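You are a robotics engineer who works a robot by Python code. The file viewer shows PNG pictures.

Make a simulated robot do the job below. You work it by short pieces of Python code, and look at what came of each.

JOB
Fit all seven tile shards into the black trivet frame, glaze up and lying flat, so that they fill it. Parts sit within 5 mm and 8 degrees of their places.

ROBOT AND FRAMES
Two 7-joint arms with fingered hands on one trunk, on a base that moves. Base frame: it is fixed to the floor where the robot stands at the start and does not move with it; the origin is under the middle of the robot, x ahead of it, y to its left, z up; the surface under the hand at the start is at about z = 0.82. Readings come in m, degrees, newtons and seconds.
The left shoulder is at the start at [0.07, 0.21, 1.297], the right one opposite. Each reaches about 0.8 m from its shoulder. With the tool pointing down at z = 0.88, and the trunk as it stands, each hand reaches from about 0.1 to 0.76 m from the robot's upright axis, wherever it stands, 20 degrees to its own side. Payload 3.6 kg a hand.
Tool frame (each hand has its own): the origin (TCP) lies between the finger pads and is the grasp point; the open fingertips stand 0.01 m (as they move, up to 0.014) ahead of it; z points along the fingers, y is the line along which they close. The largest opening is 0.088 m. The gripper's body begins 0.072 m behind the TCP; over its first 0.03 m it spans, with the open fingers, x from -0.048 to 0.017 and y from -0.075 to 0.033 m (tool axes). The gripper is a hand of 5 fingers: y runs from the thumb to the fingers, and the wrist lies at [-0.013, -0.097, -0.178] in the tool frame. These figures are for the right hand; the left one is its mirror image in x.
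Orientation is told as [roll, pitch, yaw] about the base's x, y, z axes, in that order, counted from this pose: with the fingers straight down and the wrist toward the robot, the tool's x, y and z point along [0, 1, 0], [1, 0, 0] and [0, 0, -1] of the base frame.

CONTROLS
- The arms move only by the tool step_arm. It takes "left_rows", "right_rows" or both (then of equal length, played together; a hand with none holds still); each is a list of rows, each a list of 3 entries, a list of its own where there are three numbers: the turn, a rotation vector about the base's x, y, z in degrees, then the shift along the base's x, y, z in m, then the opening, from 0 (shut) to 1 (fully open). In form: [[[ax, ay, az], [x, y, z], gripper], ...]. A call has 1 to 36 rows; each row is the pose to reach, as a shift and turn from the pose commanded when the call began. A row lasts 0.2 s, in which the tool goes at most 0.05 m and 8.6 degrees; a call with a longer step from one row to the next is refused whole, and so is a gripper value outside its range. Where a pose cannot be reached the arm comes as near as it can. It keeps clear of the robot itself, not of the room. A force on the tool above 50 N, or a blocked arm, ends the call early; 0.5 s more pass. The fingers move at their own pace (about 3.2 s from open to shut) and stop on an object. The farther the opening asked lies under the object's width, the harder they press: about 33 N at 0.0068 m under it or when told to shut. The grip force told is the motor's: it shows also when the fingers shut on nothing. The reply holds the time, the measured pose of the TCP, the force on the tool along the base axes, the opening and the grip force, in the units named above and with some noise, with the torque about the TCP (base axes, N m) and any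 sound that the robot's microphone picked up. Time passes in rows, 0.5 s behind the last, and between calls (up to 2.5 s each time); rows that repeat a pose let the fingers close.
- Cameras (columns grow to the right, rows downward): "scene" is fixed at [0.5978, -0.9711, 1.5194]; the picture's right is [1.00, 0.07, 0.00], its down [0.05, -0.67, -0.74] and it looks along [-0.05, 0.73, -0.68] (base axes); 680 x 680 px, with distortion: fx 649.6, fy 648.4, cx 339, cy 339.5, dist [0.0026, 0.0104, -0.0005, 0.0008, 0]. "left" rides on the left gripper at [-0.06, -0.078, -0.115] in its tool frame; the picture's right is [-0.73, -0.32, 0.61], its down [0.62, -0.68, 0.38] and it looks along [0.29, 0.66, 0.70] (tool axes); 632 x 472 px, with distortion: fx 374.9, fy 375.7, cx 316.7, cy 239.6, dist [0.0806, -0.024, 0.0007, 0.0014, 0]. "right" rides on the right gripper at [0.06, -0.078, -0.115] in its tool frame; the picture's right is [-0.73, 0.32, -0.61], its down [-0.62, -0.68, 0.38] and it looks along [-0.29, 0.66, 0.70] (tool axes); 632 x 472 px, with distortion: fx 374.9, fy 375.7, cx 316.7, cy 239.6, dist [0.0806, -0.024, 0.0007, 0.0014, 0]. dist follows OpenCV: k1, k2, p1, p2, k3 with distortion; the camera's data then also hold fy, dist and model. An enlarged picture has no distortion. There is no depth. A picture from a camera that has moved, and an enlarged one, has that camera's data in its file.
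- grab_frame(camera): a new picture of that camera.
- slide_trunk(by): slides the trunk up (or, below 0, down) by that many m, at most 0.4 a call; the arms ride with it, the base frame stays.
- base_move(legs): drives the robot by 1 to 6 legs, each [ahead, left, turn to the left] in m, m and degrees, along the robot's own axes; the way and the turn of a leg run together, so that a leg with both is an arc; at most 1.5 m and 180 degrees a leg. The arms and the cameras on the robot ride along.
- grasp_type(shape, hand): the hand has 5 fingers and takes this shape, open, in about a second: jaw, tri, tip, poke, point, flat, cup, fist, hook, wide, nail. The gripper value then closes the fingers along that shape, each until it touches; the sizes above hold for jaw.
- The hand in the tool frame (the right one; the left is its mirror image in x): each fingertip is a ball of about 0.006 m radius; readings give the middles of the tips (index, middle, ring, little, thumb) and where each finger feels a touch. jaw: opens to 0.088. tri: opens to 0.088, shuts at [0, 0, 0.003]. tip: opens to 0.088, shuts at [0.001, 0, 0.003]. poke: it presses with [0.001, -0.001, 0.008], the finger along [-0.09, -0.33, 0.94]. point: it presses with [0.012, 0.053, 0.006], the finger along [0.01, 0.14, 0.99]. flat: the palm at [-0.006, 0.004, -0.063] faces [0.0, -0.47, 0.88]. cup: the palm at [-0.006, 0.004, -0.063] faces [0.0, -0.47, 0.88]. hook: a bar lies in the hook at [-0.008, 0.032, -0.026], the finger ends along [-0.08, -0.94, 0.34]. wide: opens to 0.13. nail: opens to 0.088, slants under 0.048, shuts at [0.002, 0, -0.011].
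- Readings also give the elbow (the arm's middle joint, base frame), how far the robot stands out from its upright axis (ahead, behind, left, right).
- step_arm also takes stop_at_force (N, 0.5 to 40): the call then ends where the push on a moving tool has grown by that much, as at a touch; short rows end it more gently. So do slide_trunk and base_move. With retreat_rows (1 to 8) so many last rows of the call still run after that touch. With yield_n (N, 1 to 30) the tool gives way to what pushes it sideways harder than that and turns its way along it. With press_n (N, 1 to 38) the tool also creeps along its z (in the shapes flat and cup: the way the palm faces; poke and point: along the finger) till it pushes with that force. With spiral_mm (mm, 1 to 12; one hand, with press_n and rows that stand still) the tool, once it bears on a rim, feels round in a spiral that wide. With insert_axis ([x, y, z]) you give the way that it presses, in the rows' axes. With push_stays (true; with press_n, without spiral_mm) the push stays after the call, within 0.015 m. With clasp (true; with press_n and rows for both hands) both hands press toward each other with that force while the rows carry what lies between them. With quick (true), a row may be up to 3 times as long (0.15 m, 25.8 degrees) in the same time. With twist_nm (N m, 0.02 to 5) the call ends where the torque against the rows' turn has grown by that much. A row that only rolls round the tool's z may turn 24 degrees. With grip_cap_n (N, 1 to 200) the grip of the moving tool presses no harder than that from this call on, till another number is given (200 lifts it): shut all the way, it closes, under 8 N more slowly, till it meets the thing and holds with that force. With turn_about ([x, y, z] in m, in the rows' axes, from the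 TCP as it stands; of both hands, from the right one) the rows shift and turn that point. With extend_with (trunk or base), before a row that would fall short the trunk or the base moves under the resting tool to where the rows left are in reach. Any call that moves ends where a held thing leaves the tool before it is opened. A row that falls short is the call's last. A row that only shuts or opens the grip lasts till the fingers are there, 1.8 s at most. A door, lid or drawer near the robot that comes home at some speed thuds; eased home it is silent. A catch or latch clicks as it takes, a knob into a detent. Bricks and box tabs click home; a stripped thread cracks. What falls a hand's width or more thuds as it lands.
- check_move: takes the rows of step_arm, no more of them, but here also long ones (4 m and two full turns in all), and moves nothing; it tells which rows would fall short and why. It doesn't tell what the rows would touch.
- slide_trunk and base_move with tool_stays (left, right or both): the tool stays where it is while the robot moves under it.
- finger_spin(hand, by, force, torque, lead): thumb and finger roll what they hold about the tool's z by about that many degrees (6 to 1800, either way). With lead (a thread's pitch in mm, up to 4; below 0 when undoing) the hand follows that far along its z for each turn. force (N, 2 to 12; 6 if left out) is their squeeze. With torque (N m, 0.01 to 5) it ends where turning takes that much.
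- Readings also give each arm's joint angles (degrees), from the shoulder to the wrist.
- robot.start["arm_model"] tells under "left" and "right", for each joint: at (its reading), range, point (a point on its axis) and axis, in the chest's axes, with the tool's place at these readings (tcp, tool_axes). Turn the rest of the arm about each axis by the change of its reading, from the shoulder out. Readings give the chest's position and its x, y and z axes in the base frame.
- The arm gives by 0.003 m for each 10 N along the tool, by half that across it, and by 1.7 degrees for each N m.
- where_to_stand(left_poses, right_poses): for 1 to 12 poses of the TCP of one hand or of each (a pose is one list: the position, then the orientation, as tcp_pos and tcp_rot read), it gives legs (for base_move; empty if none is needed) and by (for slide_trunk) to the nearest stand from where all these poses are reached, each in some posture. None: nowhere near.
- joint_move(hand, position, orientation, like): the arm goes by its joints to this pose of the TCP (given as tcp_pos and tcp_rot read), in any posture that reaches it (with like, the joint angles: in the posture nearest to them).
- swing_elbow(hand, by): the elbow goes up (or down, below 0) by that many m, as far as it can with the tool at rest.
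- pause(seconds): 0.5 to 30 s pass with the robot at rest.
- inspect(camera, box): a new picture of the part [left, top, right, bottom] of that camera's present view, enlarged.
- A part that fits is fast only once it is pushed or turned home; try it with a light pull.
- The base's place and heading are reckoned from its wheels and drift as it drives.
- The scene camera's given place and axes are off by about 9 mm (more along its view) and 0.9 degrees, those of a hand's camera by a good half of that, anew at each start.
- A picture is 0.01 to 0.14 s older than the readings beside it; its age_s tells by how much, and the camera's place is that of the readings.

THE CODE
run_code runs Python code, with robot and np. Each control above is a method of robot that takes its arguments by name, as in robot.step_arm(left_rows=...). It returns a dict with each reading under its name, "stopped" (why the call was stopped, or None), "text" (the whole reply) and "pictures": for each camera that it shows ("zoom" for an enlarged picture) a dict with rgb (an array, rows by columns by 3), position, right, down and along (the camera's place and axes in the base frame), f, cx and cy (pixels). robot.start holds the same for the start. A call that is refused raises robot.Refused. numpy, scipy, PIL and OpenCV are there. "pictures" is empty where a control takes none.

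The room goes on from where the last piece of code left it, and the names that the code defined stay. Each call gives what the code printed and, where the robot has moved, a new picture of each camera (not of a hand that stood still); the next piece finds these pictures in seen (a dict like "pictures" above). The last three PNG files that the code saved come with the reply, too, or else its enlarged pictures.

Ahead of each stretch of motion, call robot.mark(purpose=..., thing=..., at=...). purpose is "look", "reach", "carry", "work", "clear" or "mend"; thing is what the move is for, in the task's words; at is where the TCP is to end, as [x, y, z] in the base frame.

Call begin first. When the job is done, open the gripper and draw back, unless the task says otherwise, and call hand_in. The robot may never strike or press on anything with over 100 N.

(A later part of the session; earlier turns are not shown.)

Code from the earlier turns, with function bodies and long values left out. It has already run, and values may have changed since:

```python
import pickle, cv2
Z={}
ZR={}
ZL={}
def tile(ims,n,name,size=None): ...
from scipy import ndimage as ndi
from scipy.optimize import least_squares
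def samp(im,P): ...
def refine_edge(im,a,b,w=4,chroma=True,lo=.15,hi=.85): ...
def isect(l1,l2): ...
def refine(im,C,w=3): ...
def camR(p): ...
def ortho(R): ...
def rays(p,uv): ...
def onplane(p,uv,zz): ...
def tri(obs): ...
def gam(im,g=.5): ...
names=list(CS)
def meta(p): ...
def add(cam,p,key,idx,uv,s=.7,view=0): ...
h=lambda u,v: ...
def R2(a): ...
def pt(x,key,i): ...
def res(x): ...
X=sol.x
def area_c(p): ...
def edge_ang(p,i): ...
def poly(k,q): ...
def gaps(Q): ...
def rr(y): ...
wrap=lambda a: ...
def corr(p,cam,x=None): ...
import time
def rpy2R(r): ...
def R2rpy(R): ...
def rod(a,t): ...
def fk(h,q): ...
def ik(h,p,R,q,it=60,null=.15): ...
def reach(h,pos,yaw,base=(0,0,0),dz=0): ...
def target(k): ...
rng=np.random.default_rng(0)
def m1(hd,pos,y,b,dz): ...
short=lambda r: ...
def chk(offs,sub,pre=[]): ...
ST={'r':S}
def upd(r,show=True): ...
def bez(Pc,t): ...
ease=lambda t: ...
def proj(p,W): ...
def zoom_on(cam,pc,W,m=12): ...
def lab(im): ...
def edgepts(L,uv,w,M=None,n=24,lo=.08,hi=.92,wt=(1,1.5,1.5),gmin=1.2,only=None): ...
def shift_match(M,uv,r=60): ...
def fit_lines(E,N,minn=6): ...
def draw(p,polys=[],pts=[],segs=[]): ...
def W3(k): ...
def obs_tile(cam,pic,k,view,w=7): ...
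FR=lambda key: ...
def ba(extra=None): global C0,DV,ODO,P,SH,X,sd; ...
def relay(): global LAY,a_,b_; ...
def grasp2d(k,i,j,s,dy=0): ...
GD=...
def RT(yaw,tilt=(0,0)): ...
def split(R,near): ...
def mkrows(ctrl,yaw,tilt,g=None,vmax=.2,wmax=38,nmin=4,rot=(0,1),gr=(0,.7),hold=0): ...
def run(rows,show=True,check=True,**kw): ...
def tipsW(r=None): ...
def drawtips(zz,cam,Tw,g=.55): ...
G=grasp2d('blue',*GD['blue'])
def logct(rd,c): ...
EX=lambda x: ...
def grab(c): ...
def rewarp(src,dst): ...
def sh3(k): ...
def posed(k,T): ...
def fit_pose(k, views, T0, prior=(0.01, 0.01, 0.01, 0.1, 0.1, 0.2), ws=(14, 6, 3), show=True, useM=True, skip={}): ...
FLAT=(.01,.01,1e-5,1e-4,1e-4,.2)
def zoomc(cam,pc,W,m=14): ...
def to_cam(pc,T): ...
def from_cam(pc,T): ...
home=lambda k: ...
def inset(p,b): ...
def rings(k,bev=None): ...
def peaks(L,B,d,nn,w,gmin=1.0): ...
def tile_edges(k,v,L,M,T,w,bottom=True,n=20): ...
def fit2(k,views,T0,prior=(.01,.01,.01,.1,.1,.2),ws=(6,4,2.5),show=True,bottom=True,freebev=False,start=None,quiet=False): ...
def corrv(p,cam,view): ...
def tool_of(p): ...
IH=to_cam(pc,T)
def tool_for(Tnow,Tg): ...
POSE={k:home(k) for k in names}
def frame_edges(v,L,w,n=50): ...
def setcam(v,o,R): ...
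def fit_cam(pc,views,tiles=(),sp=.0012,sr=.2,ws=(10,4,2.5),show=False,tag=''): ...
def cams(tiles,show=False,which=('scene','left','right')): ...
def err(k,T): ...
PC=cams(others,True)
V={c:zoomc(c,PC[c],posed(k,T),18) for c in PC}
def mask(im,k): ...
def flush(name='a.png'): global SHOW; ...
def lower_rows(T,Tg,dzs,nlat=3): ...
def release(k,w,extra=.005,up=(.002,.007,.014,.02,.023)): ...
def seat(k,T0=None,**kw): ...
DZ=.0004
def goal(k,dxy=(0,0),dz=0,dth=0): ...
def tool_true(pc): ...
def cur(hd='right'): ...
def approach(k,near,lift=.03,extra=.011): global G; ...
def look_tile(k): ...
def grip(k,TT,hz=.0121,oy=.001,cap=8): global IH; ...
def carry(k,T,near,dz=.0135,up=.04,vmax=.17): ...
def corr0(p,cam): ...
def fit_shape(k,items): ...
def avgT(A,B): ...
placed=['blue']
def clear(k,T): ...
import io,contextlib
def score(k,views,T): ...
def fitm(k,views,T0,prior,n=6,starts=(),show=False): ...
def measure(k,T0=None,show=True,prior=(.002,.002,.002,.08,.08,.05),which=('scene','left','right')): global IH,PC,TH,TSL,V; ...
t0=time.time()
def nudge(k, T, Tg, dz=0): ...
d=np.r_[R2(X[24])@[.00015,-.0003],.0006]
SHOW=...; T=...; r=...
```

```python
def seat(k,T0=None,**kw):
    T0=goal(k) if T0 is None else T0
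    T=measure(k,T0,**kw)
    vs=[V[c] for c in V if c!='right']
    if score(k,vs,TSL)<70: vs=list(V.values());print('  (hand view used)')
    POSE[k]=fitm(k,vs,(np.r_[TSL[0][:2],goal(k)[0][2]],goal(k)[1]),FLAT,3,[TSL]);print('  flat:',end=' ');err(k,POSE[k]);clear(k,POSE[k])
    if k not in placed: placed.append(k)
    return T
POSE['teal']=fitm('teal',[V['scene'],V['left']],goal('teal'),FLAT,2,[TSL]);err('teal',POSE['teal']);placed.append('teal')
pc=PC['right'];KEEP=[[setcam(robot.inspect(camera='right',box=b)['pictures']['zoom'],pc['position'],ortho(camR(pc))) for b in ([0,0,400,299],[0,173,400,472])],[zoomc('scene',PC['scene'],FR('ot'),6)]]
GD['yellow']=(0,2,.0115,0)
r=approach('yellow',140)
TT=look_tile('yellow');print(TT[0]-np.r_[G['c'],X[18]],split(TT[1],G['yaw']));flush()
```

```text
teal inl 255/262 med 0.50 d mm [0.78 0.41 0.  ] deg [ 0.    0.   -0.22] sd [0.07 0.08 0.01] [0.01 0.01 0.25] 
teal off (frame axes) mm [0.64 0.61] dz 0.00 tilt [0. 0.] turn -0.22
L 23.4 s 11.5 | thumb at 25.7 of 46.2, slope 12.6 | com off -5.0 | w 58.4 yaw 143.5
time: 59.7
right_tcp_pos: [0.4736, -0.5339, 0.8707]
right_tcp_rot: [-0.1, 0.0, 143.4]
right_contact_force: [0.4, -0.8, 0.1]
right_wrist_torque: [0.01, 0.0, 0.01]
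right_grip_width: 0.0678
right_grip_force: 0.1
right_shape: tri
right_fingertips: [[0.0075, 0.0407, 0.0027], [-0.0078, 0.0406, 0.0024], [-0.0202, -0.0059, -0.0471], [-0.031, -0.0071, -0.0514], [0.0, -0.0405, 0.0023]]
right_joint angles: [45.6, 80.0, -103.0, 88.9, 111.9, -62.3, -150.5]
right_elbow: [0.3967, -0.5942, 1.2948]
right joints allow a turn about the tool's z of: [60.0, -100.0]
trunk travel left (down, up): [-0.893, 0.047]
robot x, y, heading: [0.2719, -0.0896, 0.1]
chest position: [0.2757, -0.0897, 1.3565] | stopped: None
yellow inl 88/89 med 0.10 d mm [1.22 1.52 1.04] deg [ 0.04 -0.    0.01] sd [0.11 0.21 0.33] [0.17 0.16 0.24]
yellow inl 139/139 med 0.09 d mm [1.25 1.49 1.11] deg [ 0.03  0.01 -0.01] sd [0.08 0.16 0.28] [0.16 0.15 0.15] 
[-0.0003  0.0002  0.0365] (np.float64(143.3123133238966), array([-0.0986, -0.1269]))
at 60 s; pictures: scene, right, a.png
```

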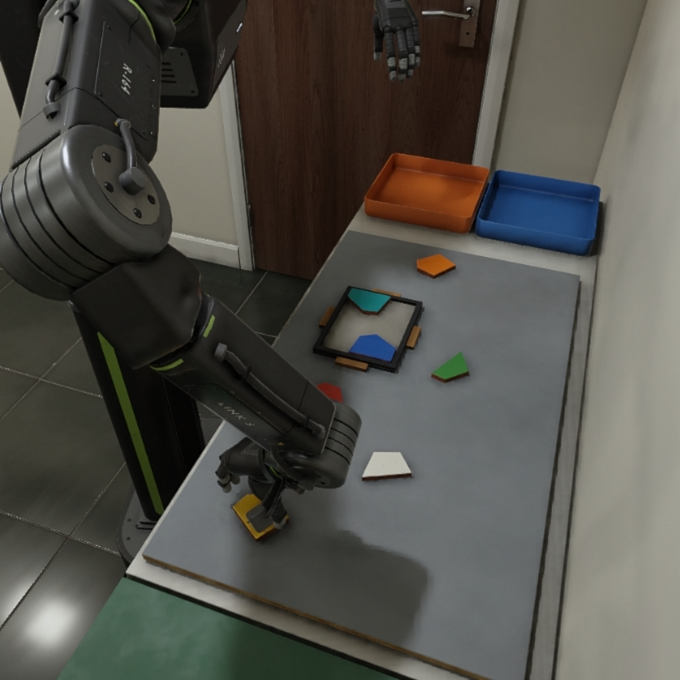

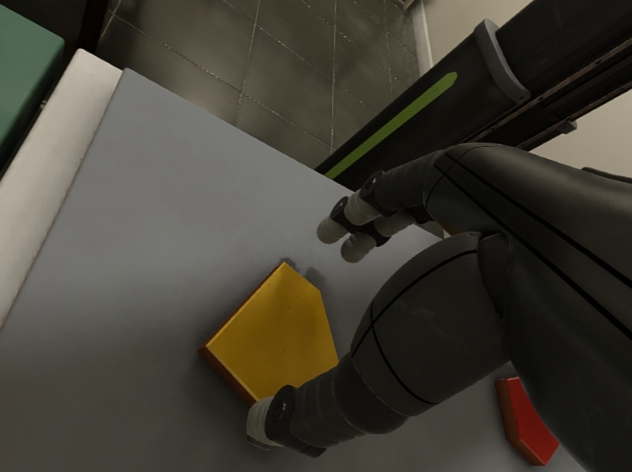

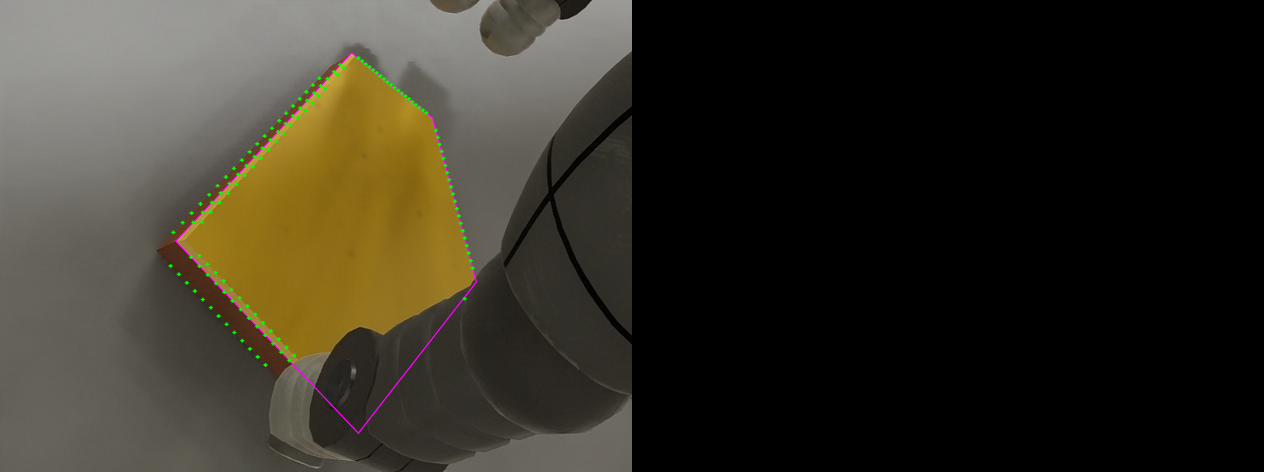

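```python
def frame_edges(v,L,w,n=50,weak=False):
    E=[];H,Wd=L.shape[:2];ts=np.linspace(.03,.97,n)[:,None];c=np.array(v['position']);F={key:FR(key) for key in ('ot','it','if','ob')}
    occ=np.zeros((H,Wd),np.uint8)
    for m in placed:
        Wm=(rings(m)@POSE[m][1].T+POSE[m][0]).reshape(-1,3)
        if ((Wm-c)@v['along']).min()>.02: cv2.fillConvexPoly(occ,cv2.convexHull(np.int32(proj(v,Wm))),1)
    occ=cv2.dilate(occ,np.ones((9,9)))
    for i in range(4):
        j=(i+1)%4;o,it=F['ot'],F['it'];a=edge_ang(o[:,:2],i);nw=np.array([np.sin(a),-np.cos(a),0])
        for key,sg in (('ob' if (c-o[i])@nw>0 else 'ot',1),('if' if (c-it[i])@nw<0 else 'it',-1)):
            A,Bq=F[key][i],F[key][j];Wp=A*(1-ts)+Bq*ts;fr=((Wp-c)@v['along'])>.03
            if key=='ob': fr&=abs(ts[:,0]-.5)>.24
            if fr.sum()<3: continue
            Wp=Wp[fr];B=proj(v,Wp);d=B[-1]-B[0];d/=np.linalg.norm(d);nn=np.array([d[1],-d[0]])
            if nn@(proj(v,Wp[len(Wp)//2]+sg*nw*.001)[0]-B[len(Wp)//2])<0: nn=-nn
            ok=(B[:,0]>8)&(B[:,0]<Wd-9)&(B[:,1]>8)&(B[:,1]<H-9);q=np.int32(B[ok]);ok[ok]&=occ[q[:,1],q[:,0]]==0
            if not ok.any(): continue
            B=B[ok];ss=np.arange(-w-3,w+3.01,.25);V=sum(samp(L,B[:,None]+ss[None,:,None]*nn+d*t) for t in (-2,0,2))/3
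            G=ndi.gaussian_filter1d(V[...,0],2.5,axis=1,order=1)*4
            for b,g,vv in zip(B,G,V):
                m=g[12:-12].argmax()+12
                if g[m]<2 or m in (12,len(ss)-13) or vv[m-10,0]>24 or np.hypot(*vv[m-10,1:])>7: continue
                if key!='ot' and (np.hypot(*vv[m+10,1:])>14 or vv[m+10,1]>5): continue
                E.append((A,Bq,b+nn*(ss[m]+.125*(g[m-1]-g[m+1])/(g[m-1]-2*g[m]+g[m+1])),.5 if key in('ob','if') else 1.,key,i,nn))
    return E
def joint(groups,free=True,iters=2):
    # groups: list of (views, sp, sr)
    global DZ,X
    homes=[m for m in names if m not in placed and m!=ST.get('held')];bias=0
    for it in range(iters):
        D=[]
        for g,(vs,sp,sr) in enumerate(groups):
            for v in vs:
                L=lab(v['rgb']);E=frame_edges(v,L,3.5 if it==0 else 2.5)
                if E: D.append((g,'F',[(e[4],e[5]) for e in E],rays(v,[e[2] for e in E]),np.array([e[3] for e in E]),v['f'],np.array([np.r_[e[6],0] for e in E])/v['f']))
                for m in v.get('tiles',placed+homes):
                    M=mask(v['rgb'],m)
                    if M.sum()<200 or ((posed(m,POSE[m])-v['position'])@v['along']).min()<.03: continue
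                    E=tile_edges(m,v,L,M,POSE[m],3.5 if it==0 else 2.5,m in homes,14)
                    if len(E)>15: D.append((g,m,(np.array([e[0] for e in E]),np.array([e[1] for e in E])),rays(v,[e[2] for e in E]),np.array([e[3] for e in E]),v['f'],None))
        n0=10+3*len(placed);e_=1 if free else 1e-3
        pri=np.r_[.0004*e_,.0004*e_,.001,.001,.005,.0004*e_,.0004*e_,.0003*e_,.0004*e_,.5,[.002,.002,.03]*len(placed),np.concatenate([[sp]*3+[np.radians(sr)]*3 for _,sp,sr in groups])]
        def tp(y,m):
            if m not in placed: return POSE[m]
            d=y[10+3*placed.index(m):][:3];return (np.r_[POSE[m][0][:2]+d[:2],X[18]+X[21]+y[1]+X[19]+DZ+y[8]],rod([0,0,1],d[2])@POSE[m][1])
        cp=lambda y,g:(groups[g][0][0]['position']+y[n0+6*g:n0+6*g+3],cv2.Rodrigues(y[n0+6*g+3:n0+6*g+6])[0]@ortho(camR(groups[g][0][0])))
        RG={m:rings(m) for m in names}
        def f(y,sep=False):
            x=X.copy();x[20:28]+=y[:8];F={key:np.array([pt(x,key,i) for i in range(4)]) for key in ('ot','it','if','ob')};r=[];C=[cp(y,g) for g in range(len(groups))]
            for g,m,I,ry,wt,ff,nn in D:
                o,R=C[g]
                if m=='F':
                    l={key:np.cross((F[key]-o)@R,np.roll((F[key]-o)@R,-1,0)) for key in F};l=np.array([l[a][b] for a,b in I]);ry=ry+nn*y[9]
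                else:
                    T=tp(y,m);q=(RG[m]@T[1].T+T[0]-o)@R;l=np.cross(q,np.roll(q,-1,1))[I]
                r.append((l*ry).sum(1)/np.hypot(l[:,0],l[:,1])*ff*wt)
            return r if sep else np.concatenate(r)
        c=.5;rob=lambda r:np.sign(r)*c*np.sqrt(np.log1p((r/c)**2))
        y=least_squares(lambda y:np.r_[rob(f(y))/.8,y/pri],np.zeros(len(pri)),x_scale=np.maximum(pri,1e-4),max_nfev=12).x
        print('frame d',(y[:9]*1e3).round(2),'bias',y[9].round(2),[(d[0],d[1][:2],round(float(np.median(abs(r))),2)) for d,r in zip(D,f(y,True))] if it==iters-1 else '')
        newP={m:tp(y,m) for m in placed};POSE.update(newP);X=X.copy();X[20:28]+=y[:8];DZ+=y[8]
        groups=[([setcam(v,*cp(y,g)) for v in vs],sp,sr) for g,(vs,sp,sr) in enumerate(groups)]
    return groups
PC=cams([m for m in names if m!='yellow'],False,('scene','left'))
sv=[zoomc('scene',PC['scene'],FR('ot'),4)]+[setcam(Z[m],PC['scene']['position'],camR(PC['scene'])) for m in ('orange','green','red','white','yellow')]+[dict(setcam(Z['frame'],PC['scene']['position'],camR(PC['scene'])),tiles=[])]
for v,m in zip(sv[1:],('orange','green','red','white','yellow')): v['tiles']=[m]
lv=[zoomc('left',PC['left'],W_,10) for W_ in (FR('ot')[[0,3]],FR('ot')[[1,2]],FR('ot'),posed('orange',POSE['orange']),posed('green',POSE['green']))]
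GR=joint([(sv,.001,.1),(lv,.001,.2),(KEEP[0],.001,.2),([dict(corr0(ZR['frame'],'right'),tiles=['green'])],.001,.2),([dict(corr0(ZL['frame'],'left'),tiles=['orange'])],.001,.2)],iters=3)
print(X[18:28]*1e3,DZ);relay()
for m in placed: err(m,POSE[m]);clear(m,POSE[m])
clear('yellow',goal('yellow'));clear('orange',goal('orange'))
tile([draw(v,[proj(v,posed(m,POSE[m])) for m in placed]) for v in (GR[0][0][0],GR[1][0][2])],2,'a.png')
```

```text
scene cam inl 377/377 med 0.23 [-0.07  0.54 -0.35] [-0.01 -0.01  0.  ]
left cam inl 372/372 med 0.13 [ 0.88 -1.13 -0.1 ] [-0.2   0.1   0.08]
frame d [-0.08 -0.    0.    0.1  -0.15  0.2   0.23 -0.01  0.17] bias -0.19 
frame d [ 0.01 -0.   -0.   -0.    0.03  0.01  0.01 -0.01  0.01] bias -0.2 
frame d [ 0.  0. -0. -0.  0. -0.  0. -0. -0.] bias -0.2 [(0, 'F', 0.04), (0, 'bl', 0.14), (0, 'te', 0.09), (0, 'F', 0.06), (0, 'or', 0.07), (0, 'F', 0.04), (0, 'gr', 0.08), (0, 'F', 0.36), (0, 're', 0.1), (0, 'wh', 0.08), (0, 'ye', 0.09), (0, 'F', 0.09), (1, 'F', 0.09), (1, 'te', 0.07), (1, 'F', 0.08), (1, 'bl', 0.12), (1, 're', 0.11), (1, 'F', 0.08), (1, 'bl', 0.11), (1, 'te', 0.16), (1, 'gr', 0.11), (1, 'or', 0.09), (1, 'F', 0.07), (1, 'bl', 0.17), (1, 'gr', 0.1), (2, 'F', 0.07), (2, 'te', 0.15), (2, 'F', 0.07), (2, 'te', 0.07), (3, 'F', 0.04), (3, 'gr', 0.06), (4, 'F', 0.2), (4, 'or', 0.12)]
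[ 834.2745    8.3906   11.1526    5.3777  596.9793 -172.9681 -271.0977   57.9813   76.0845    7.9959] 0.0005777044138731883
free gaps [1.6188 0.4898] 0.06893540237993145
used gaps [1.1859 0.8301] 0.13562522588739884
blue off (frame axes) mm [-0.59 -0.5 ] dz 0.00 tilt [0. 0.] turn 0.03
  clearances blue {'far': 1.33, 'right': 0.35}
teal off (frame axes) mm [0.62 0.5 ] dz 0.00 tilt [0. 0.] turn -0.10
  clearances teal {'near': 1.32, 'left': 0.28}
  clearances yellow {'near': 0.75, 'right': 0.88, 'blue': 0.55}
  clearances orange {'far': 0.74, 'left': 0.89, 'teal': 0.54}
at 60 s; pictures: a.png
```

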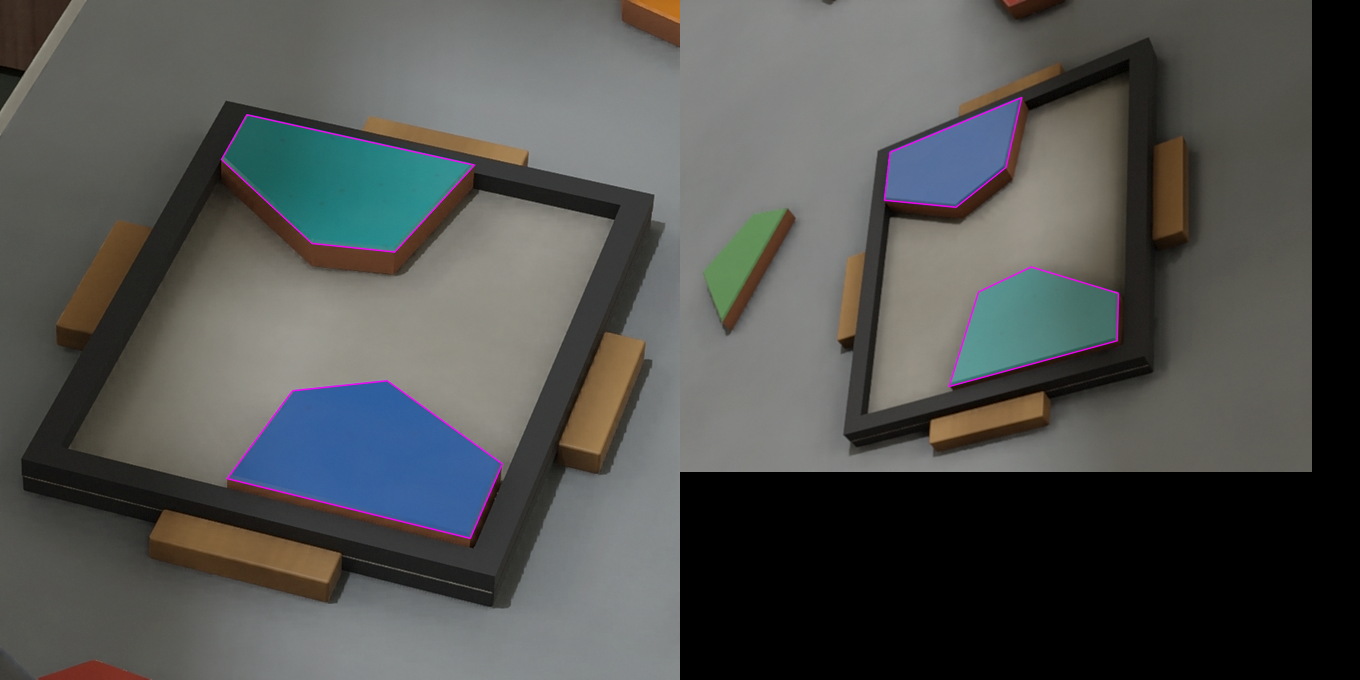

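```python
CAMFIX={'scene':GR[0][0][0],'left':GR[1][0][0]}
_fe=frame_edges
def fit_cam(pc,views,tiles=(),sp=.0012,sr=.2,ws=(10,4,2.5),show=False,tag=''):
    o0=np.array(pc['position']);Rc0=ortho(camR(pc));d=np.zeros(6);Ls=[lab(v['rgb']) for v in views];Ms=[{k:mask(v['rgb'],k) for k in tiles} for v in views]
    mk=lambda d:(o0+d[:3],cv2.Rodrigues(d[3:])[0]@Rc0)
    for w in ws:
        Es=[]
        for v,L,M in zip(views,Ls,Ms):
            v=setcam(v,*mk(d));E=[(e[0],e[1],e[2]-.2*e[6],e[3]) for e in frame_edges(v,L,w)]
            for k in tiles:
                if M[k].sum()<200 or w>6 or ((posed(k,POSE[k])-v['position'])@v['along']).min()<.03: continue
                Rg=rings(k)@POSE[k][1].T+POSE[k][0]
                E+=[(Rg[r_,i],Rg[r_,(i+1)%Rg.shape[1]],q,wt*.7) for r_,i,q,wt in tile_edges(k,v,L,M[k],POSE[k],w,False,10)]
            Es.append(E)
        A=np.array([e[0] for E in Es for e in E]);B=np.array([e[1] for E in Es for e in E]);wt=np.array([e[3] for E in Es for e in E])
        if len(A)<5: print(tag,'no edges');return pc
        ry=np.concatenate([rays(v,[e[2] for e in E]) for v,E in zip(views,Es) if E]);ff=np.array([v['f'] for v,E in zip(views,Es) for e in E])
        def f(d):
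            o,R=mk(d);l=np.cross((A-o)@R,(B-o)@R);return (l*ry).sum(1)/np.hypot(l[:,0],l[:,1])*ff
        c=max(.6,w/4);rob=lambda r:np.sign(r)*c*np.sqrt(np.log1p((r/c)**2))
        d=least_squares(lambda d:np.r_[rob(f(d))*wt/1.5,d[:3]/sp,d[3:]/np.radians(sr)],d,x_scale=[.001]*3+[.003]*3).x
    e=f(d);print(tag,'cam inl %d/%d'%((abs(e)<1.2).sum(),len(e)),'med %.2f'%np.median(abs(e)),(d[:3]*1e3).round(2),np.degrees(d[3:]).round(2))
    if show:
        for v,E in zip(views,Es): v=setcam(v,*mk(d));SHOW.append(draw(v,[],[e[2] for e in E]))
    return setcam(pc,*mk(d))
def cams(tiles,show=False,which=('scene','left','right')):
    out={}
    for cam in which:
        p=grab(cam)
        if cam=='right':
            pc=corr(p,cam);vs=[setcam(robot.inspect(camera=cam,box=b)['pictures']['zoom'],pc['position'],ortho(camR(pc))) for b in ([0,0,400,299],[0,173,400,472])];kw={}
        else:
            pc=setcam(p,CAMFIX[cam]['position'],camR(CAMFIX[cam]));vs=[zoomc(cam,pc,FR('ot'),8)]
            kw={'sp':.0002,'sr':.01,'ws':(3,2.5)} if cam=='scene' else {'sp':.001,'sr':.08}
        out[cam]=fit_cam(pc,vs,tiles,show=show,tag=cam,**kw)
    return out
T=grip('yellow',TT,oy=0);ST['held']='yellow';flush()
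```

```text
time: 63.1
right_tcp_pos: [0.4738, -0.5347, 0.8459]
right_tcp_rot: [-0.1, 0.0, 143.3]
right_contact_force: [-1.7, -0.2, 0.4]
right_mean force: [0.22, 0.15, -0.15]
right_wrist_torque: [-0.01, 0.0, -0.03]
right_grip_width: 0.0524
right_grip_force: 7.8
right_shape: tri
right_fingertips: [[0.008, 0.0329, 0.0021], [-0.0081, 0.0327, 0.0029], [-0.0206, -0.0064, -0.052], [-0.0294, -0.0067, -0.0566], [-0.0001, -0.0329, 0.0023]]
right_touch: [[0.0082, 0.0294, 0.0035], [-0.0078, 0.029, 0.0033], -, -, [-0.0003, -0.0287, 0.002]]
right_joint angles: [43.0, 75.9, -103.2, 83.6, 113.6, -60.2, -153.0]
right_elbow: [0.4105, -0.5921, 1.2773]
right joints allow a turn about the tool's z of: [60.0, -110.0]
trunk travel left (down, up): [-0.893, 0.047]
robot x, y, heading: [0.2719, -0.0896, 0.1]
chest position: [0.2757, -0.0897, 1.3565] | stopped: None
yellow inl 62/71 med 0.14 d mm [0.05 1.14 0.2 ] deg [ 0.04 -0.02  1.27] sd [0.14 0.24 0.31] [0.16 0.16 0.3 ]
yellow inl 108/116 med 0.10 d mm [0.05 1.16 0.19] deg [ 0.07 -0.05  1.28] sd [0.18 0.38 0.54] [0.37 0.34 0.19]
at 63 s; pictures: scene, right, a.png
```

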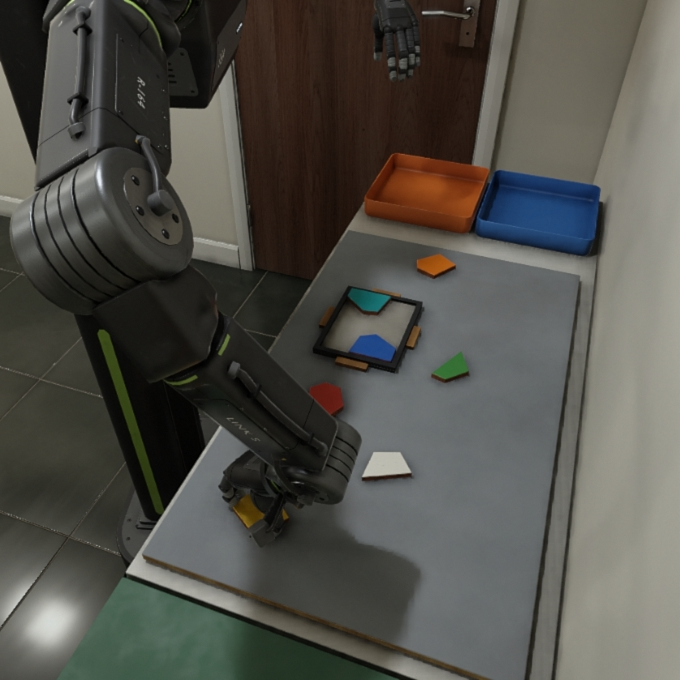

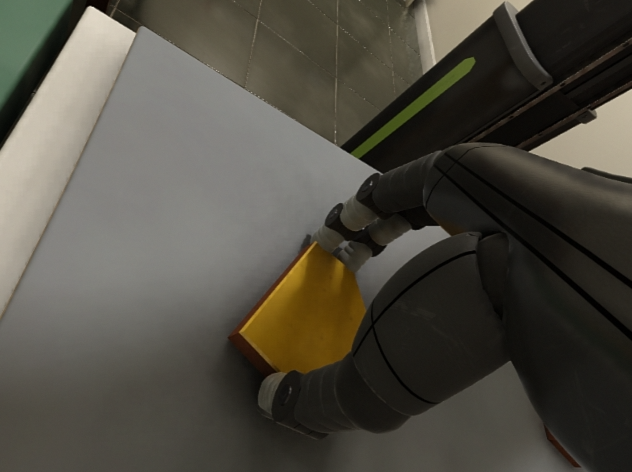

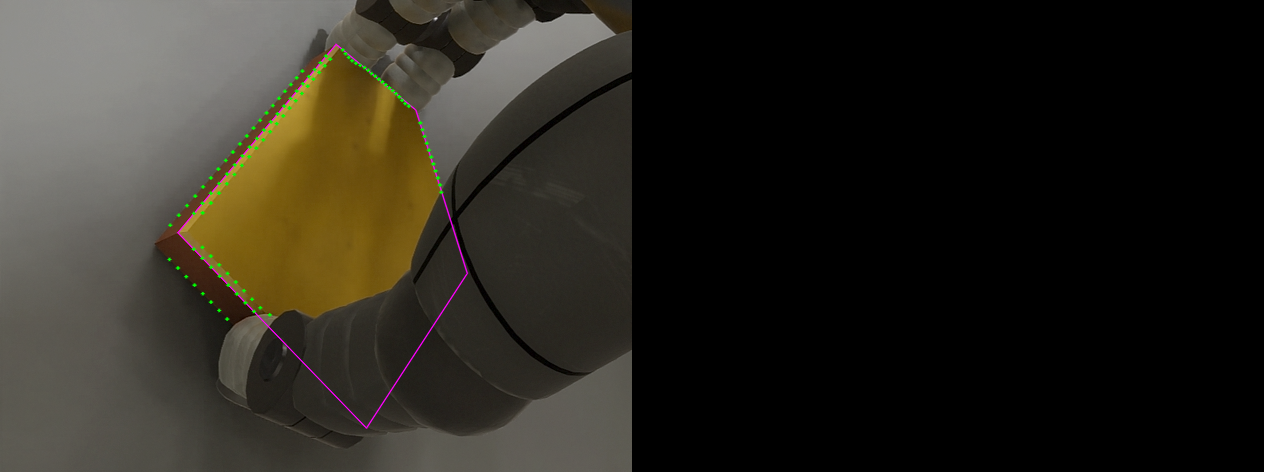

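```python
r=carry('yellow',T,86,dz=.0145)
T=measure('yellow');flush()
fit2('yellow',[V['right']],TH,freebev=True,show=False);
```

```text
[ 0.5457 -0.2084  0.8663] 85.65557556742314 [-0.0843 -0.0554]
25
time: 68.4
right_tcp_pos: [0.5447, -0.2063, 0.865]
right_tcp_rot: [0.2, 0.1, 86.1]
right_contact_force: [0.3, -0.2, -0.5]
right_wrist_torque: [-0.01, 0.01, 0.03]
right_grip_width: 0.0527
right_grip_force: 8.1
right_shape: tri
right_fingertips: [[0.0069, 0.0332, 0.003], [-0.0081, 0.0327, 0.0029], [-0.0207, -0.0054, -0.0537], [-0.0306, -0.0054, -0.0593], [-0.0001, -0.0329, 0.0023]]
right_touch: [[0.0063, 0.0297, 0.0034], [-0.0086, 0.0294, 0.0028], -, -, [-0.0007, -0.0293, 0.0016]]
right_joint angles: [40.9, 55.7, -99.3, 114.3, 53.6, -25.3, -22.1]
right_elbow: [0.4699, -0.5338, 1.2045]
right joints allow a turn about the tool's z of: [140.0, -200.0]
trunk travel left (down, up): [-0.893, 0.047]
robot x, y, heading: [0.2719, -0.0896, 0.1]
chest position: [0.2767, -0.0886, 1.356] | stopped: None
scene cam inl 251/253 med 0.07 [ 0.01 -0.02 -0.01] [-0. -0.  0.]
left cam inl 282/291 med 0.14 [-0.1   0.73  0.06] [-0.  0. -0.]
right cam inl 44/52 med 0.21 [-0.4  -0.45 -0.41] [-0.03  0.05 -0.  ]
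yellow inl 107/116 med 0.07 d mm [-0.03 -0.17  0.23] deg [-0.3  -0.4  -0.18] sd [0.35 0.53 0.82] [0.55 0.46 0.2 ] 
  hand: yellow off (frame axes) mm [-1.46 -0.76] dz 14.09 tilt [-0.43 -0.26] turn 0.11
yellow inl 248/248 med 0.08 d mm [ 0.07  0.2  -0.44] deg [ 0.1   0.12 -0.  ] sd [0.04 0.06 0.05] [0.14 0.17 0.15] 
  fixed: yellow off (frame axes) mm [-1.45 -0.55] dz 13.64 tilt [-0.38 -0.12] turn 0.11
yellow inl 356/366 med 0.13 d mm [ 0.1   0.21 -0.42] deg [ 0.16  0.12 -0.  ] sd [0.04 0.05 0.05] [0.12 0.16 0.12] 
  all: yellow off (frame axes) mm [-1.42 -0.53] dz 13.67 tilt [-0.31 -0.1 ] turn 0.11
  clearances yellow {'near': -0.7, 'right': 0.26, 'blue': 1.89}
  clearances yellow {'near': -0.72, 'right': 0.23, 'blue': 1.91}
yellow inl 108/118 med 0.06 d mm [ 0.14  0.21 -0.33] deg [ 0.19 -0.11  0.05] sd [0.82 1.25 2.05] [1.26 0.81 0.31] [0.8327 0.8905 8.5293]
at 68 s; pictures: scene, right, a.png
```

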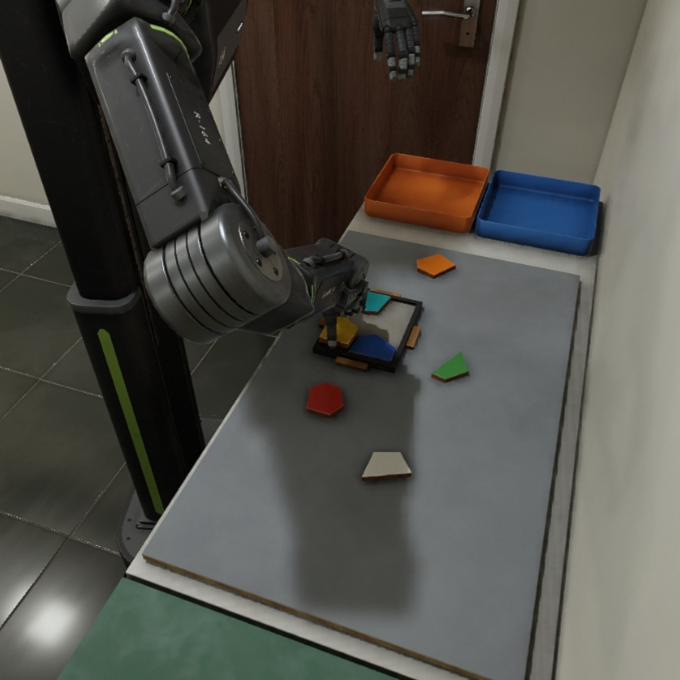

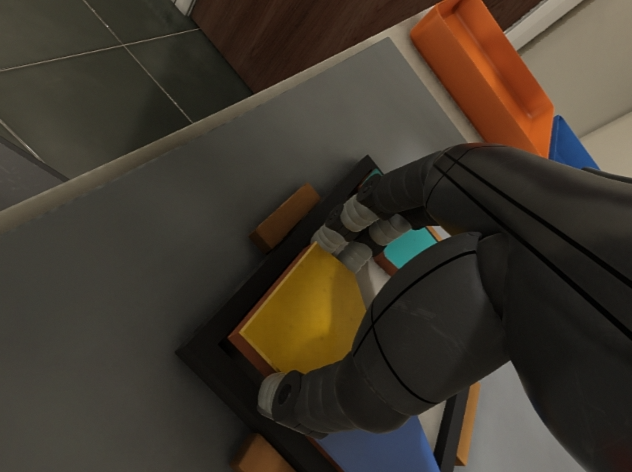

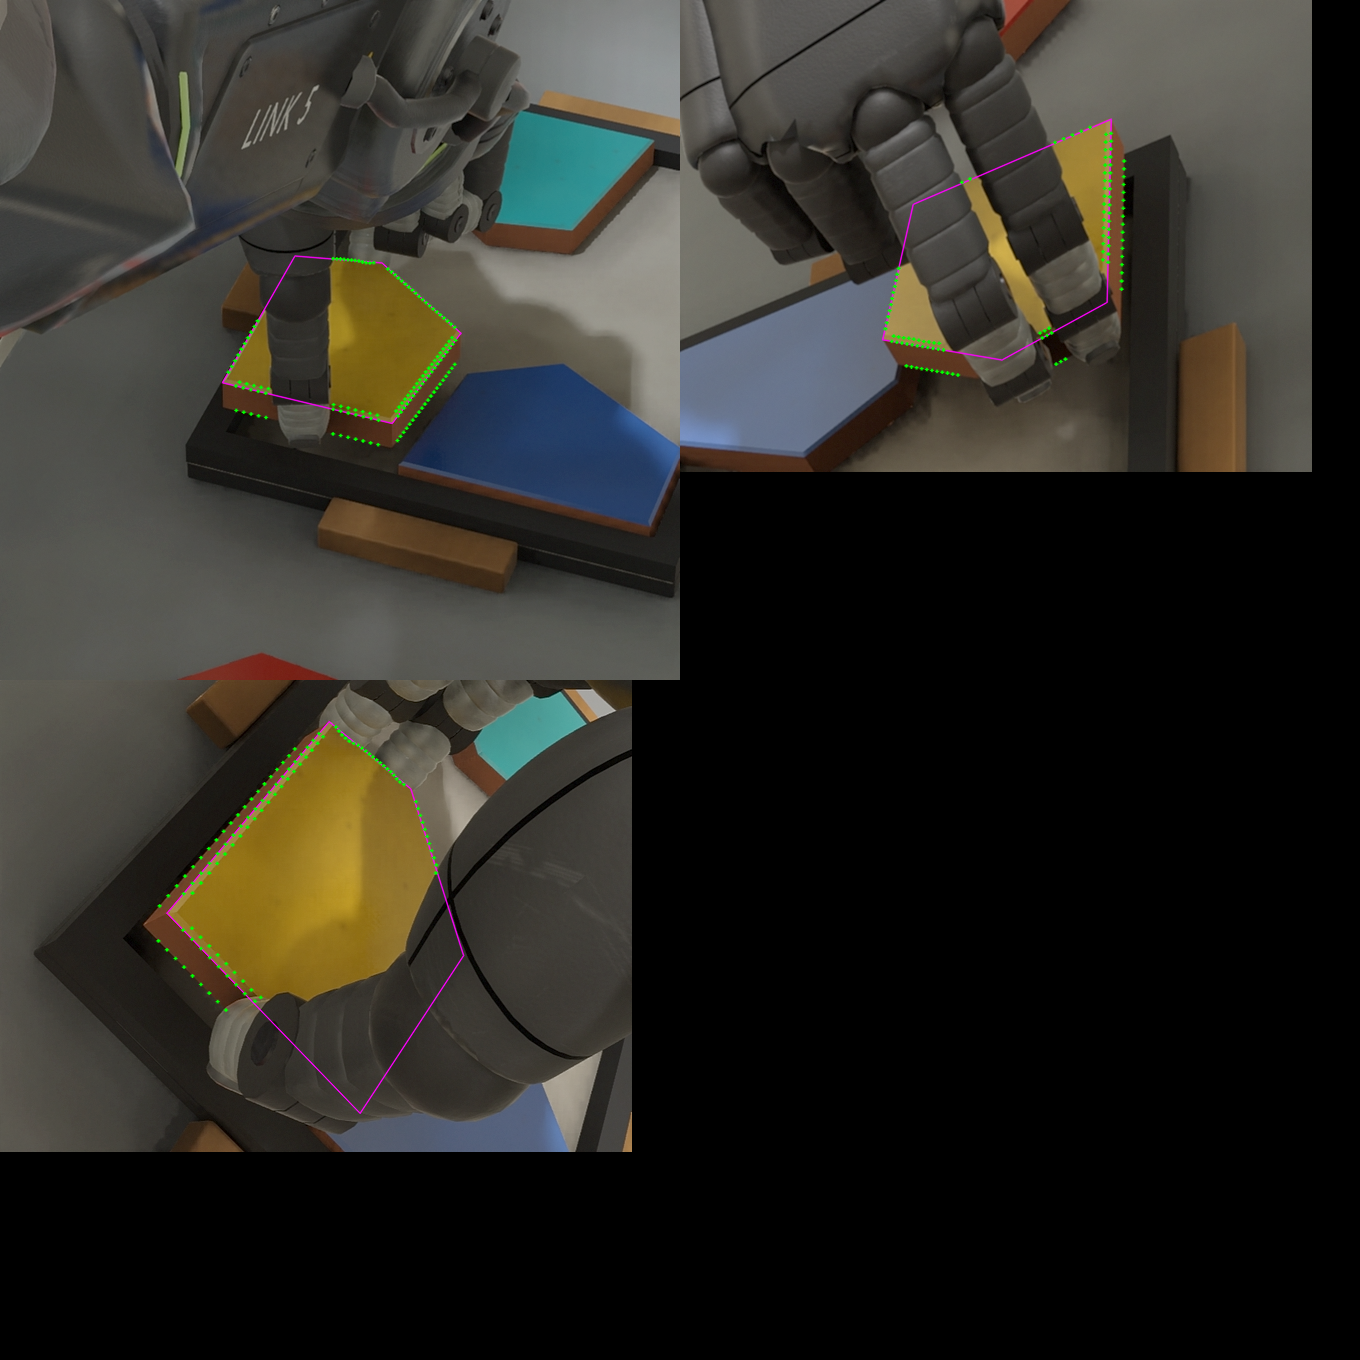

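```python
rows=lower_rows(T,goal('yellow',(-.0001,.0002)),np.array([13,12,11,10,8.8,7.5,6.3,5.2,4.3,3.6,3.2,3.2])*1e-3)
r=run(rows,stop_at_force=2.5)
T=measure('yellow');flush()
```

```text
time: 71.1
right_tcp_pos: [0.5476, -0.2077, 0.857]
right_tcp_rot: [0.2, 0.1, 86.1]
right_contact_force: [-0.3, -0.4, 1.2]
right_wrist_torque: [-0.03, -0.01, 0.01]
right_grip_width: 0.0527
right_grip_force: 8.1
right_shape: tri
right_fingertips: [[0.0069, 0.0332, 0.003], [-0.0081, 0.0327, 0.0029], [-0.0207, -0.0054, -0.0537], [-0.0306, -0.0054, -0.0593], [-0.0001, -0.0329, 0.0023]]
right_touch: [[0.007, 0.0285, 0.0029], [-0.0078, 0.029, 0.0029], -, -, [0.0001, -0.0305, 0.0027]]
right_joint angles: [40.8, 54.7, -100.0, 112.1, 54.6, -24.1, -23.5]
right_elbow: [0.473, -0.5328, 1.1986]
right joints allow a turn about the tool's z of: [140.0, -200.0]
trunk travel left (down, up): [-0.893, 0.047]
robot x, y, heading: [0.2719, -0.0896, 0.1]
chest position: [0.2767, -0.0885, 1.356] | stopped: None
scene cam inl 234/256 med 0.08 [-0.01 -0.   -0.01] [-0. -0.  0.]
left cam inl 276/277 med 0.16 [-0.09  0.77  0.06] [-0. -0.  0.]
right cam inl 46/57 med 0.42 [-1.69 -0.96  0.55] [0.06 0.08 0.09]
yellow inl 106/116 med 0.07 d mm [-0.03 -0.02  0.06] deg [-0.04 -0.11 -0.03] sd [0.36 0.56 0.87] [0.58 0.47 0.2 ] 
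  hand: yellow off (frame axes) mm [ 0.33 -0.41] dz 4.57 tilt [-0.42 -0.3 ] turn 0.26
yellow inl 221/222 med 0.13 d mm [ 0.47  0.08 -0.01] deg [ 0.11  0.1  -0.1 ] sd [0.05 0.06 0.05] [0.16 0.2  0.16] 
  fixed: yellow off (frame axes) mm [ 0.77 -0.2 ] dz 4.56 tilt [-0.34 -0.17] turn 0.16
yellow inl 272/343 med 0.37 d mm [ 0.39  0.03 -0.08] deg [0.05 0.11 0.1 ] sd [0.06 0.05 0.05] [0.13 0.2  0.18] 
  all: yellow off (frame axes) mm [ 0.71 -0.27] dz 4.49 tilt [-0.4  -0.18] turn 0.36
  clearances yellow {'near': 1.32, 'right': 0.4, 'blue': -0.27}
  clearances yellow {'near': 1.48, 'right': 0.56, 'blue': -0.23}
at 71 s; pictures: scene, right, a.png
```

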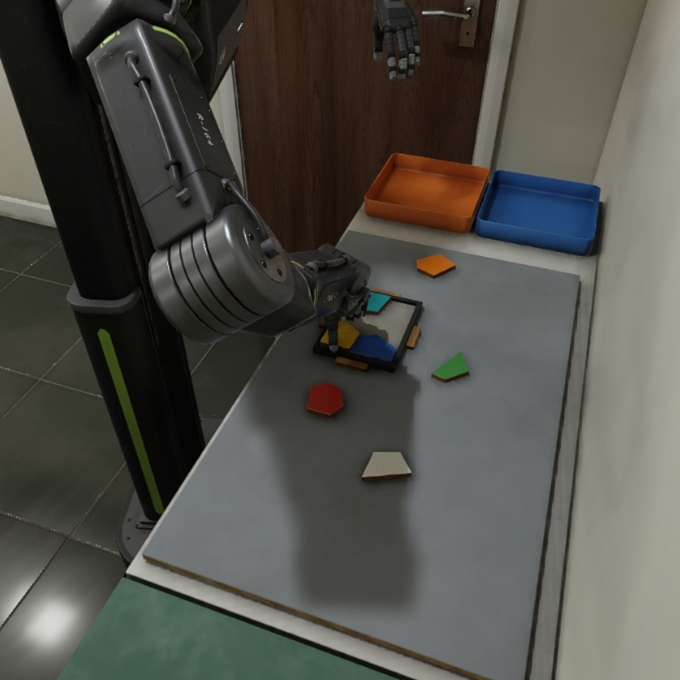

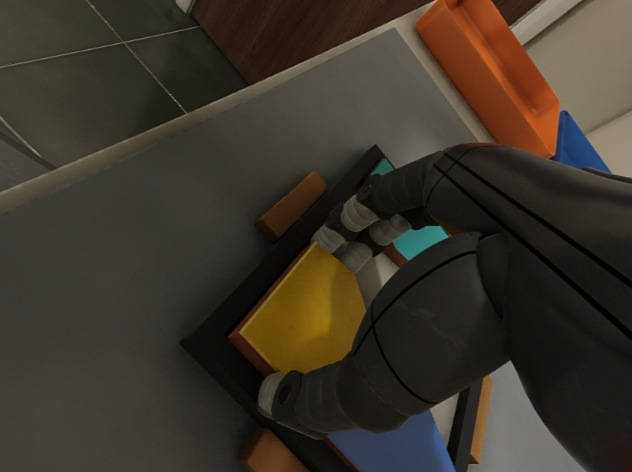

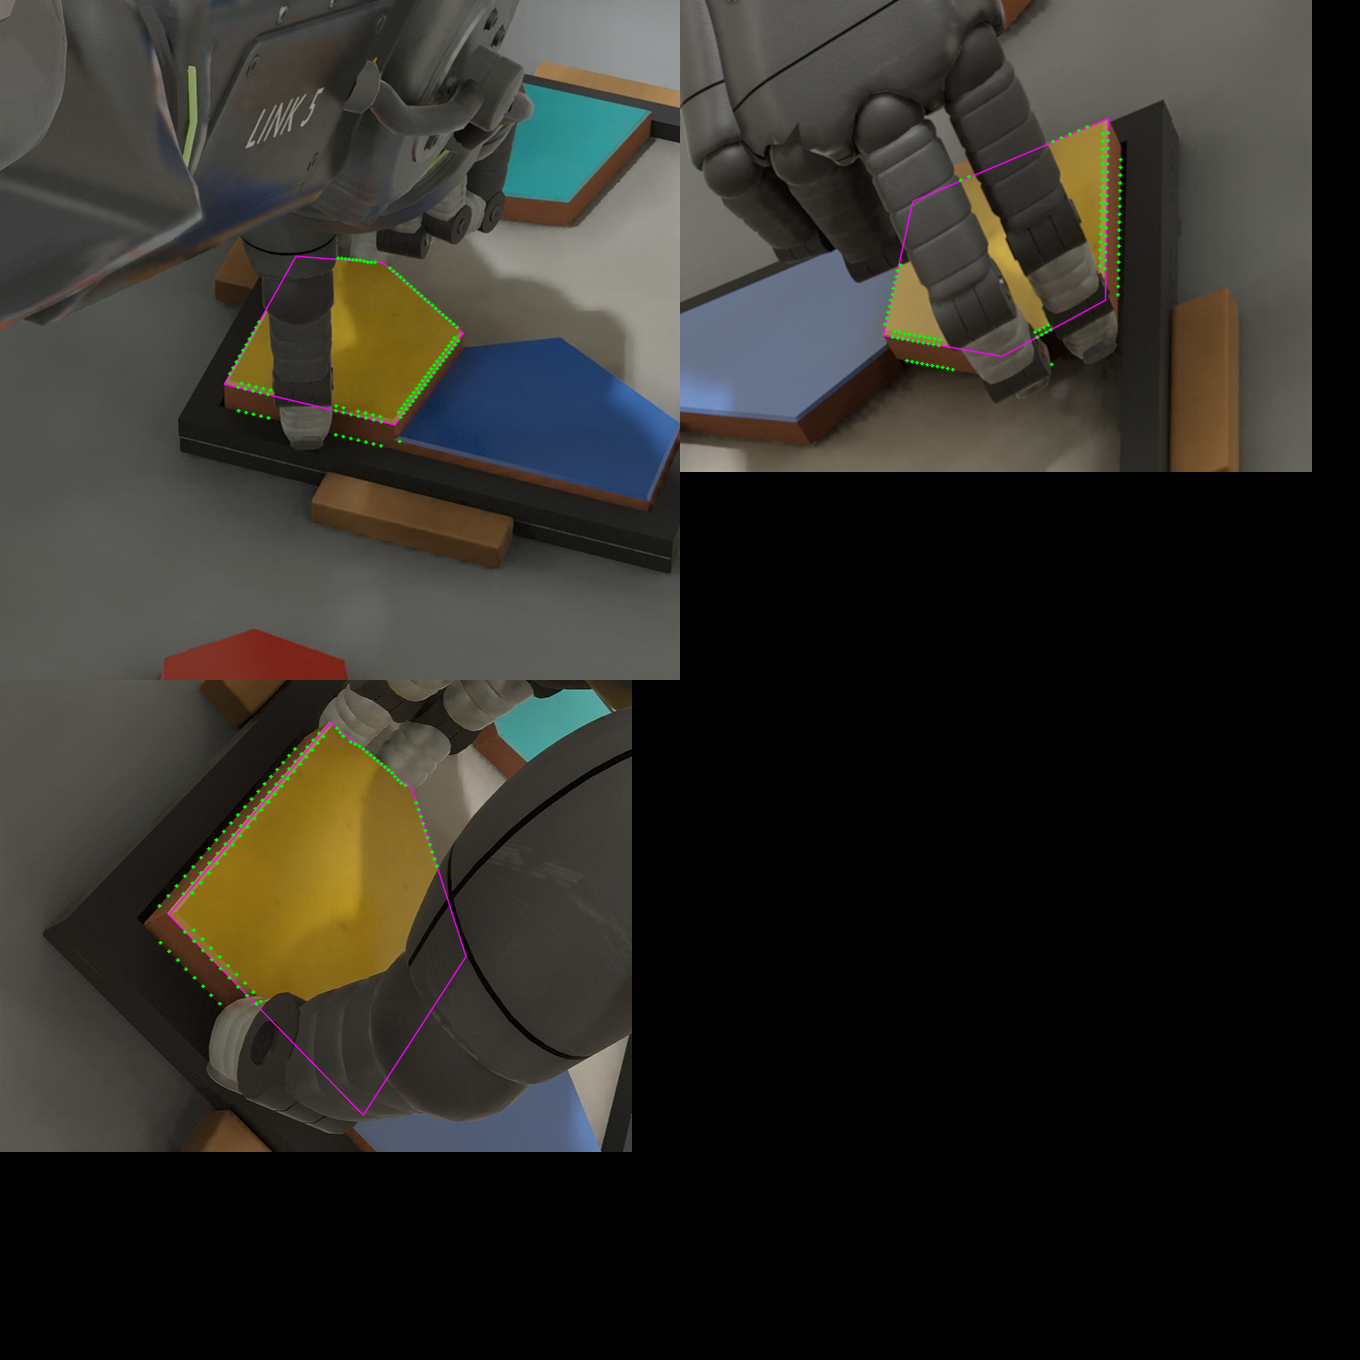

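```python
d=np.r_[R2(X[24])@[-.0008,.0001],-.0012]
r=run([[[0,0,0],(d*s).tolist(),0] for s in (.4,.8,1,1)],check=False,show=False,stop_at_force=2.5);print(r['right_contact_force'],r['right_touch'],r['stopped'])
def refit(ms,which=('scene','left')):
    for m in ms:
        try:
            vs=[zoomc(c,PC[c],posed(m,POSE[m]),10) for c in which]
            with contextlib.redirect_stdout(io.StringIO()): Tn=fitm(m,vs,POSE[m],(.001,.001,1e-5,1e-4,1e-4,.02),2)
            s=score(m,vs,Tn)
            if s>60: POSE[m]=Tn
            print('  refit score',round(s),end=' ');err(m,POSE[m])
        except Exception as e: print(m,'not seen')
T=measure('yellow');refit(['blue'])
c=clear('yellow',TSL)
if c['near']>0 and c['right']>0:
    r=release('yellow',.0584);SHOW=[]
    T=seat('yellow');ST['held']=None
flush()
```

```text
[0.0, -0.7, 1.6] [[0.0067, 0.029, 0.0029], [-0.0081, 0.0296, 0.0024], None, None, [0.0014, -0.0305, 0.0045]] stopped in row 3 (right hand): the force on the tool changed by as much as was asked; the commanded pose now lies on the row's line, as far along as the tool got
scene cam inl 231/254 med 0.08 [-0.   -0.   -0.01] [-0. -0.  0.]
left cam inl 281/282 med 0.15 [-0.03  0.68  0.05] [ 0. -0.  0.]
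right cam inl 56/59 med 0.38 [-1.05 -0.7   0.59] [0.04 0.05 0.04]
yellow inl 107/115 med 0.07 d mm [-0.31 -0.18 -0.37] deg [ 0.54 -0.07 -0.53] sd [0.35 0.54 0.84] [0.56 0.47 0.19] 
  hand: yellow off (frame axes) mm [-0.77 -0.58] dz 5.00 tilt [ 0.45 -0.04] turn -0.95
yellow inl 216/232 med 0.15 d mm [ 1.18 -0.   -0.31] deg [0.09 0.2  0.03] sd [0.05 0.06 0.05] [0.14 0.17 0.15] 
  fixed: yellow off (frame axes) mm [ 0.37 -0.26] dz 4.70 tilt [0.48 0.17] turn -0.92
yellow inl 276/303 med 0.25 d mm [ 1.15 -0.04 -0.33] deg [0.12 0.17 0.13] sd [0.04 0.05 0.05] [0.13 0.17 0.15] 
  all: yellow off (frame axes) mm [ 0.35 -0.31] dz 4.67 tilt [0.52 0.16] turn -0.82
  clearances yellow {'near': 0.69, 'right': 0.34, 'blue': -0.03}
  clearances yellow {'near': 0.66, 'right': 0.34, 'blue': -0.07}
  refit score 220 blue off (frame axes) mm [-0.27 -0.39] dz -0.00 tilt [-0.  0.] turn 0.15
  clearances yellow {'near': 0.66, 'right': 0.34, 'blue': 0.2}
time: 75.0
right_tcp_pos: [0.5459, -0.2076, 0.8798]
right_tcp_rot: [0.3, -0.4, 85.4]
right_contact_force: [0.5, -0.6, -0.4]
right_wrist_torque: [0.01, 0.0, -0.03]
right_grip_width: 0.0641
right_grip_force: 0.0
right_shape: tri
right_fingertips: [[0.0075, 0.037, 0.0034], [-0.0082, 0.0379, 0.0032], [-0.0218, -0.0052, -0.0468], [-0.0298, -0.0069, -0.0519], [0.0007, -0.039, 0.0031]]
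right_joint angles: [41.6, 57.2, -98.5, 116.9, 54.0, -26.5, -21.3]
right_elbow: [0.469, -0.5407, 1.2113]
right joints allow a turn about the tool's z of: [130.0, -200.0]
trunk travel left (down, up): [-0.892, 0.048]
robot x, y, heading: [0.2719, -0.0896, 0.1]
chest position: [0.2767, -0.0886, 1.356] | stopped: None
scene cam inl 267/272 med 0.09 [ 0.01  0.01 -0.  ] [-0. -0.  0.]
left cam inl 320/323 med 0.13 [-0.06  0.79  0.12] [-0.    0.01  0.01]
right cam inl 91/99 med 0.17 [-0.4  -0.55 -0.14] [-0.    0.05 -0.05]
yellow inl 120/123 med 0.09 d mm [ 0.07 -1.06  0.56] deg [-0.25  0.07 -0.24] sd [0.37 0.55 1.07] [0.67 0.48 0.19] 
  hand: yellow off (frame axes) mm [ 0.35 -1.  ] dz 0.56 tilt [-0.26  0.  ] turn -0.24
yellow inl 286/286 med 0.12 d mm [-0.01  0.47 -0.6 ] deg [ 0.23 -0.02 -0.06] sd [0.04 0.06 0.04] [0.13 0.16 0.14] 
  fixed: yellow off (frame axes) mm [ 0.21 -0.56] dz -0.04 tilt [-0.03  0.04] turn -0.30
yellow inl 400/402 med 0.30 d mm [ 0.08  0.39 -0.62] deg [ 0.18 -0.23  0.02] sd [0.04 0.04 0.04] [0.11 0.16 0.14] 
  all: yellow off (frame axes) mm [ 0.32 -0.61] dz -0.06 tilt [-0.02 -0.18] turn -0.23
  clearances yellow {'near': 0.99, 'right': 0.19, 'blue': 0.33}
  clearances yellow {'near': 0.82, 'right': 0.21, 'blue': 0.45}
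yellow inl 289/290 med 0.18 d mm [ 0.01  0.02 -0.  ] deg [-0.    0.   -0.31] sd [0.04 0.05 0.01] [0.01 0.01 0.16] 
  flat: yellow off (frame axes) mm [ 0.22 -0.54] dz -0.00 tilt [-0.  0.] turn -0.31
  clearances yellow {'near': 0.82, 'right': 0.23, 'blue': 0.44}
at 75 s; pictures: scene, right, a.png
```

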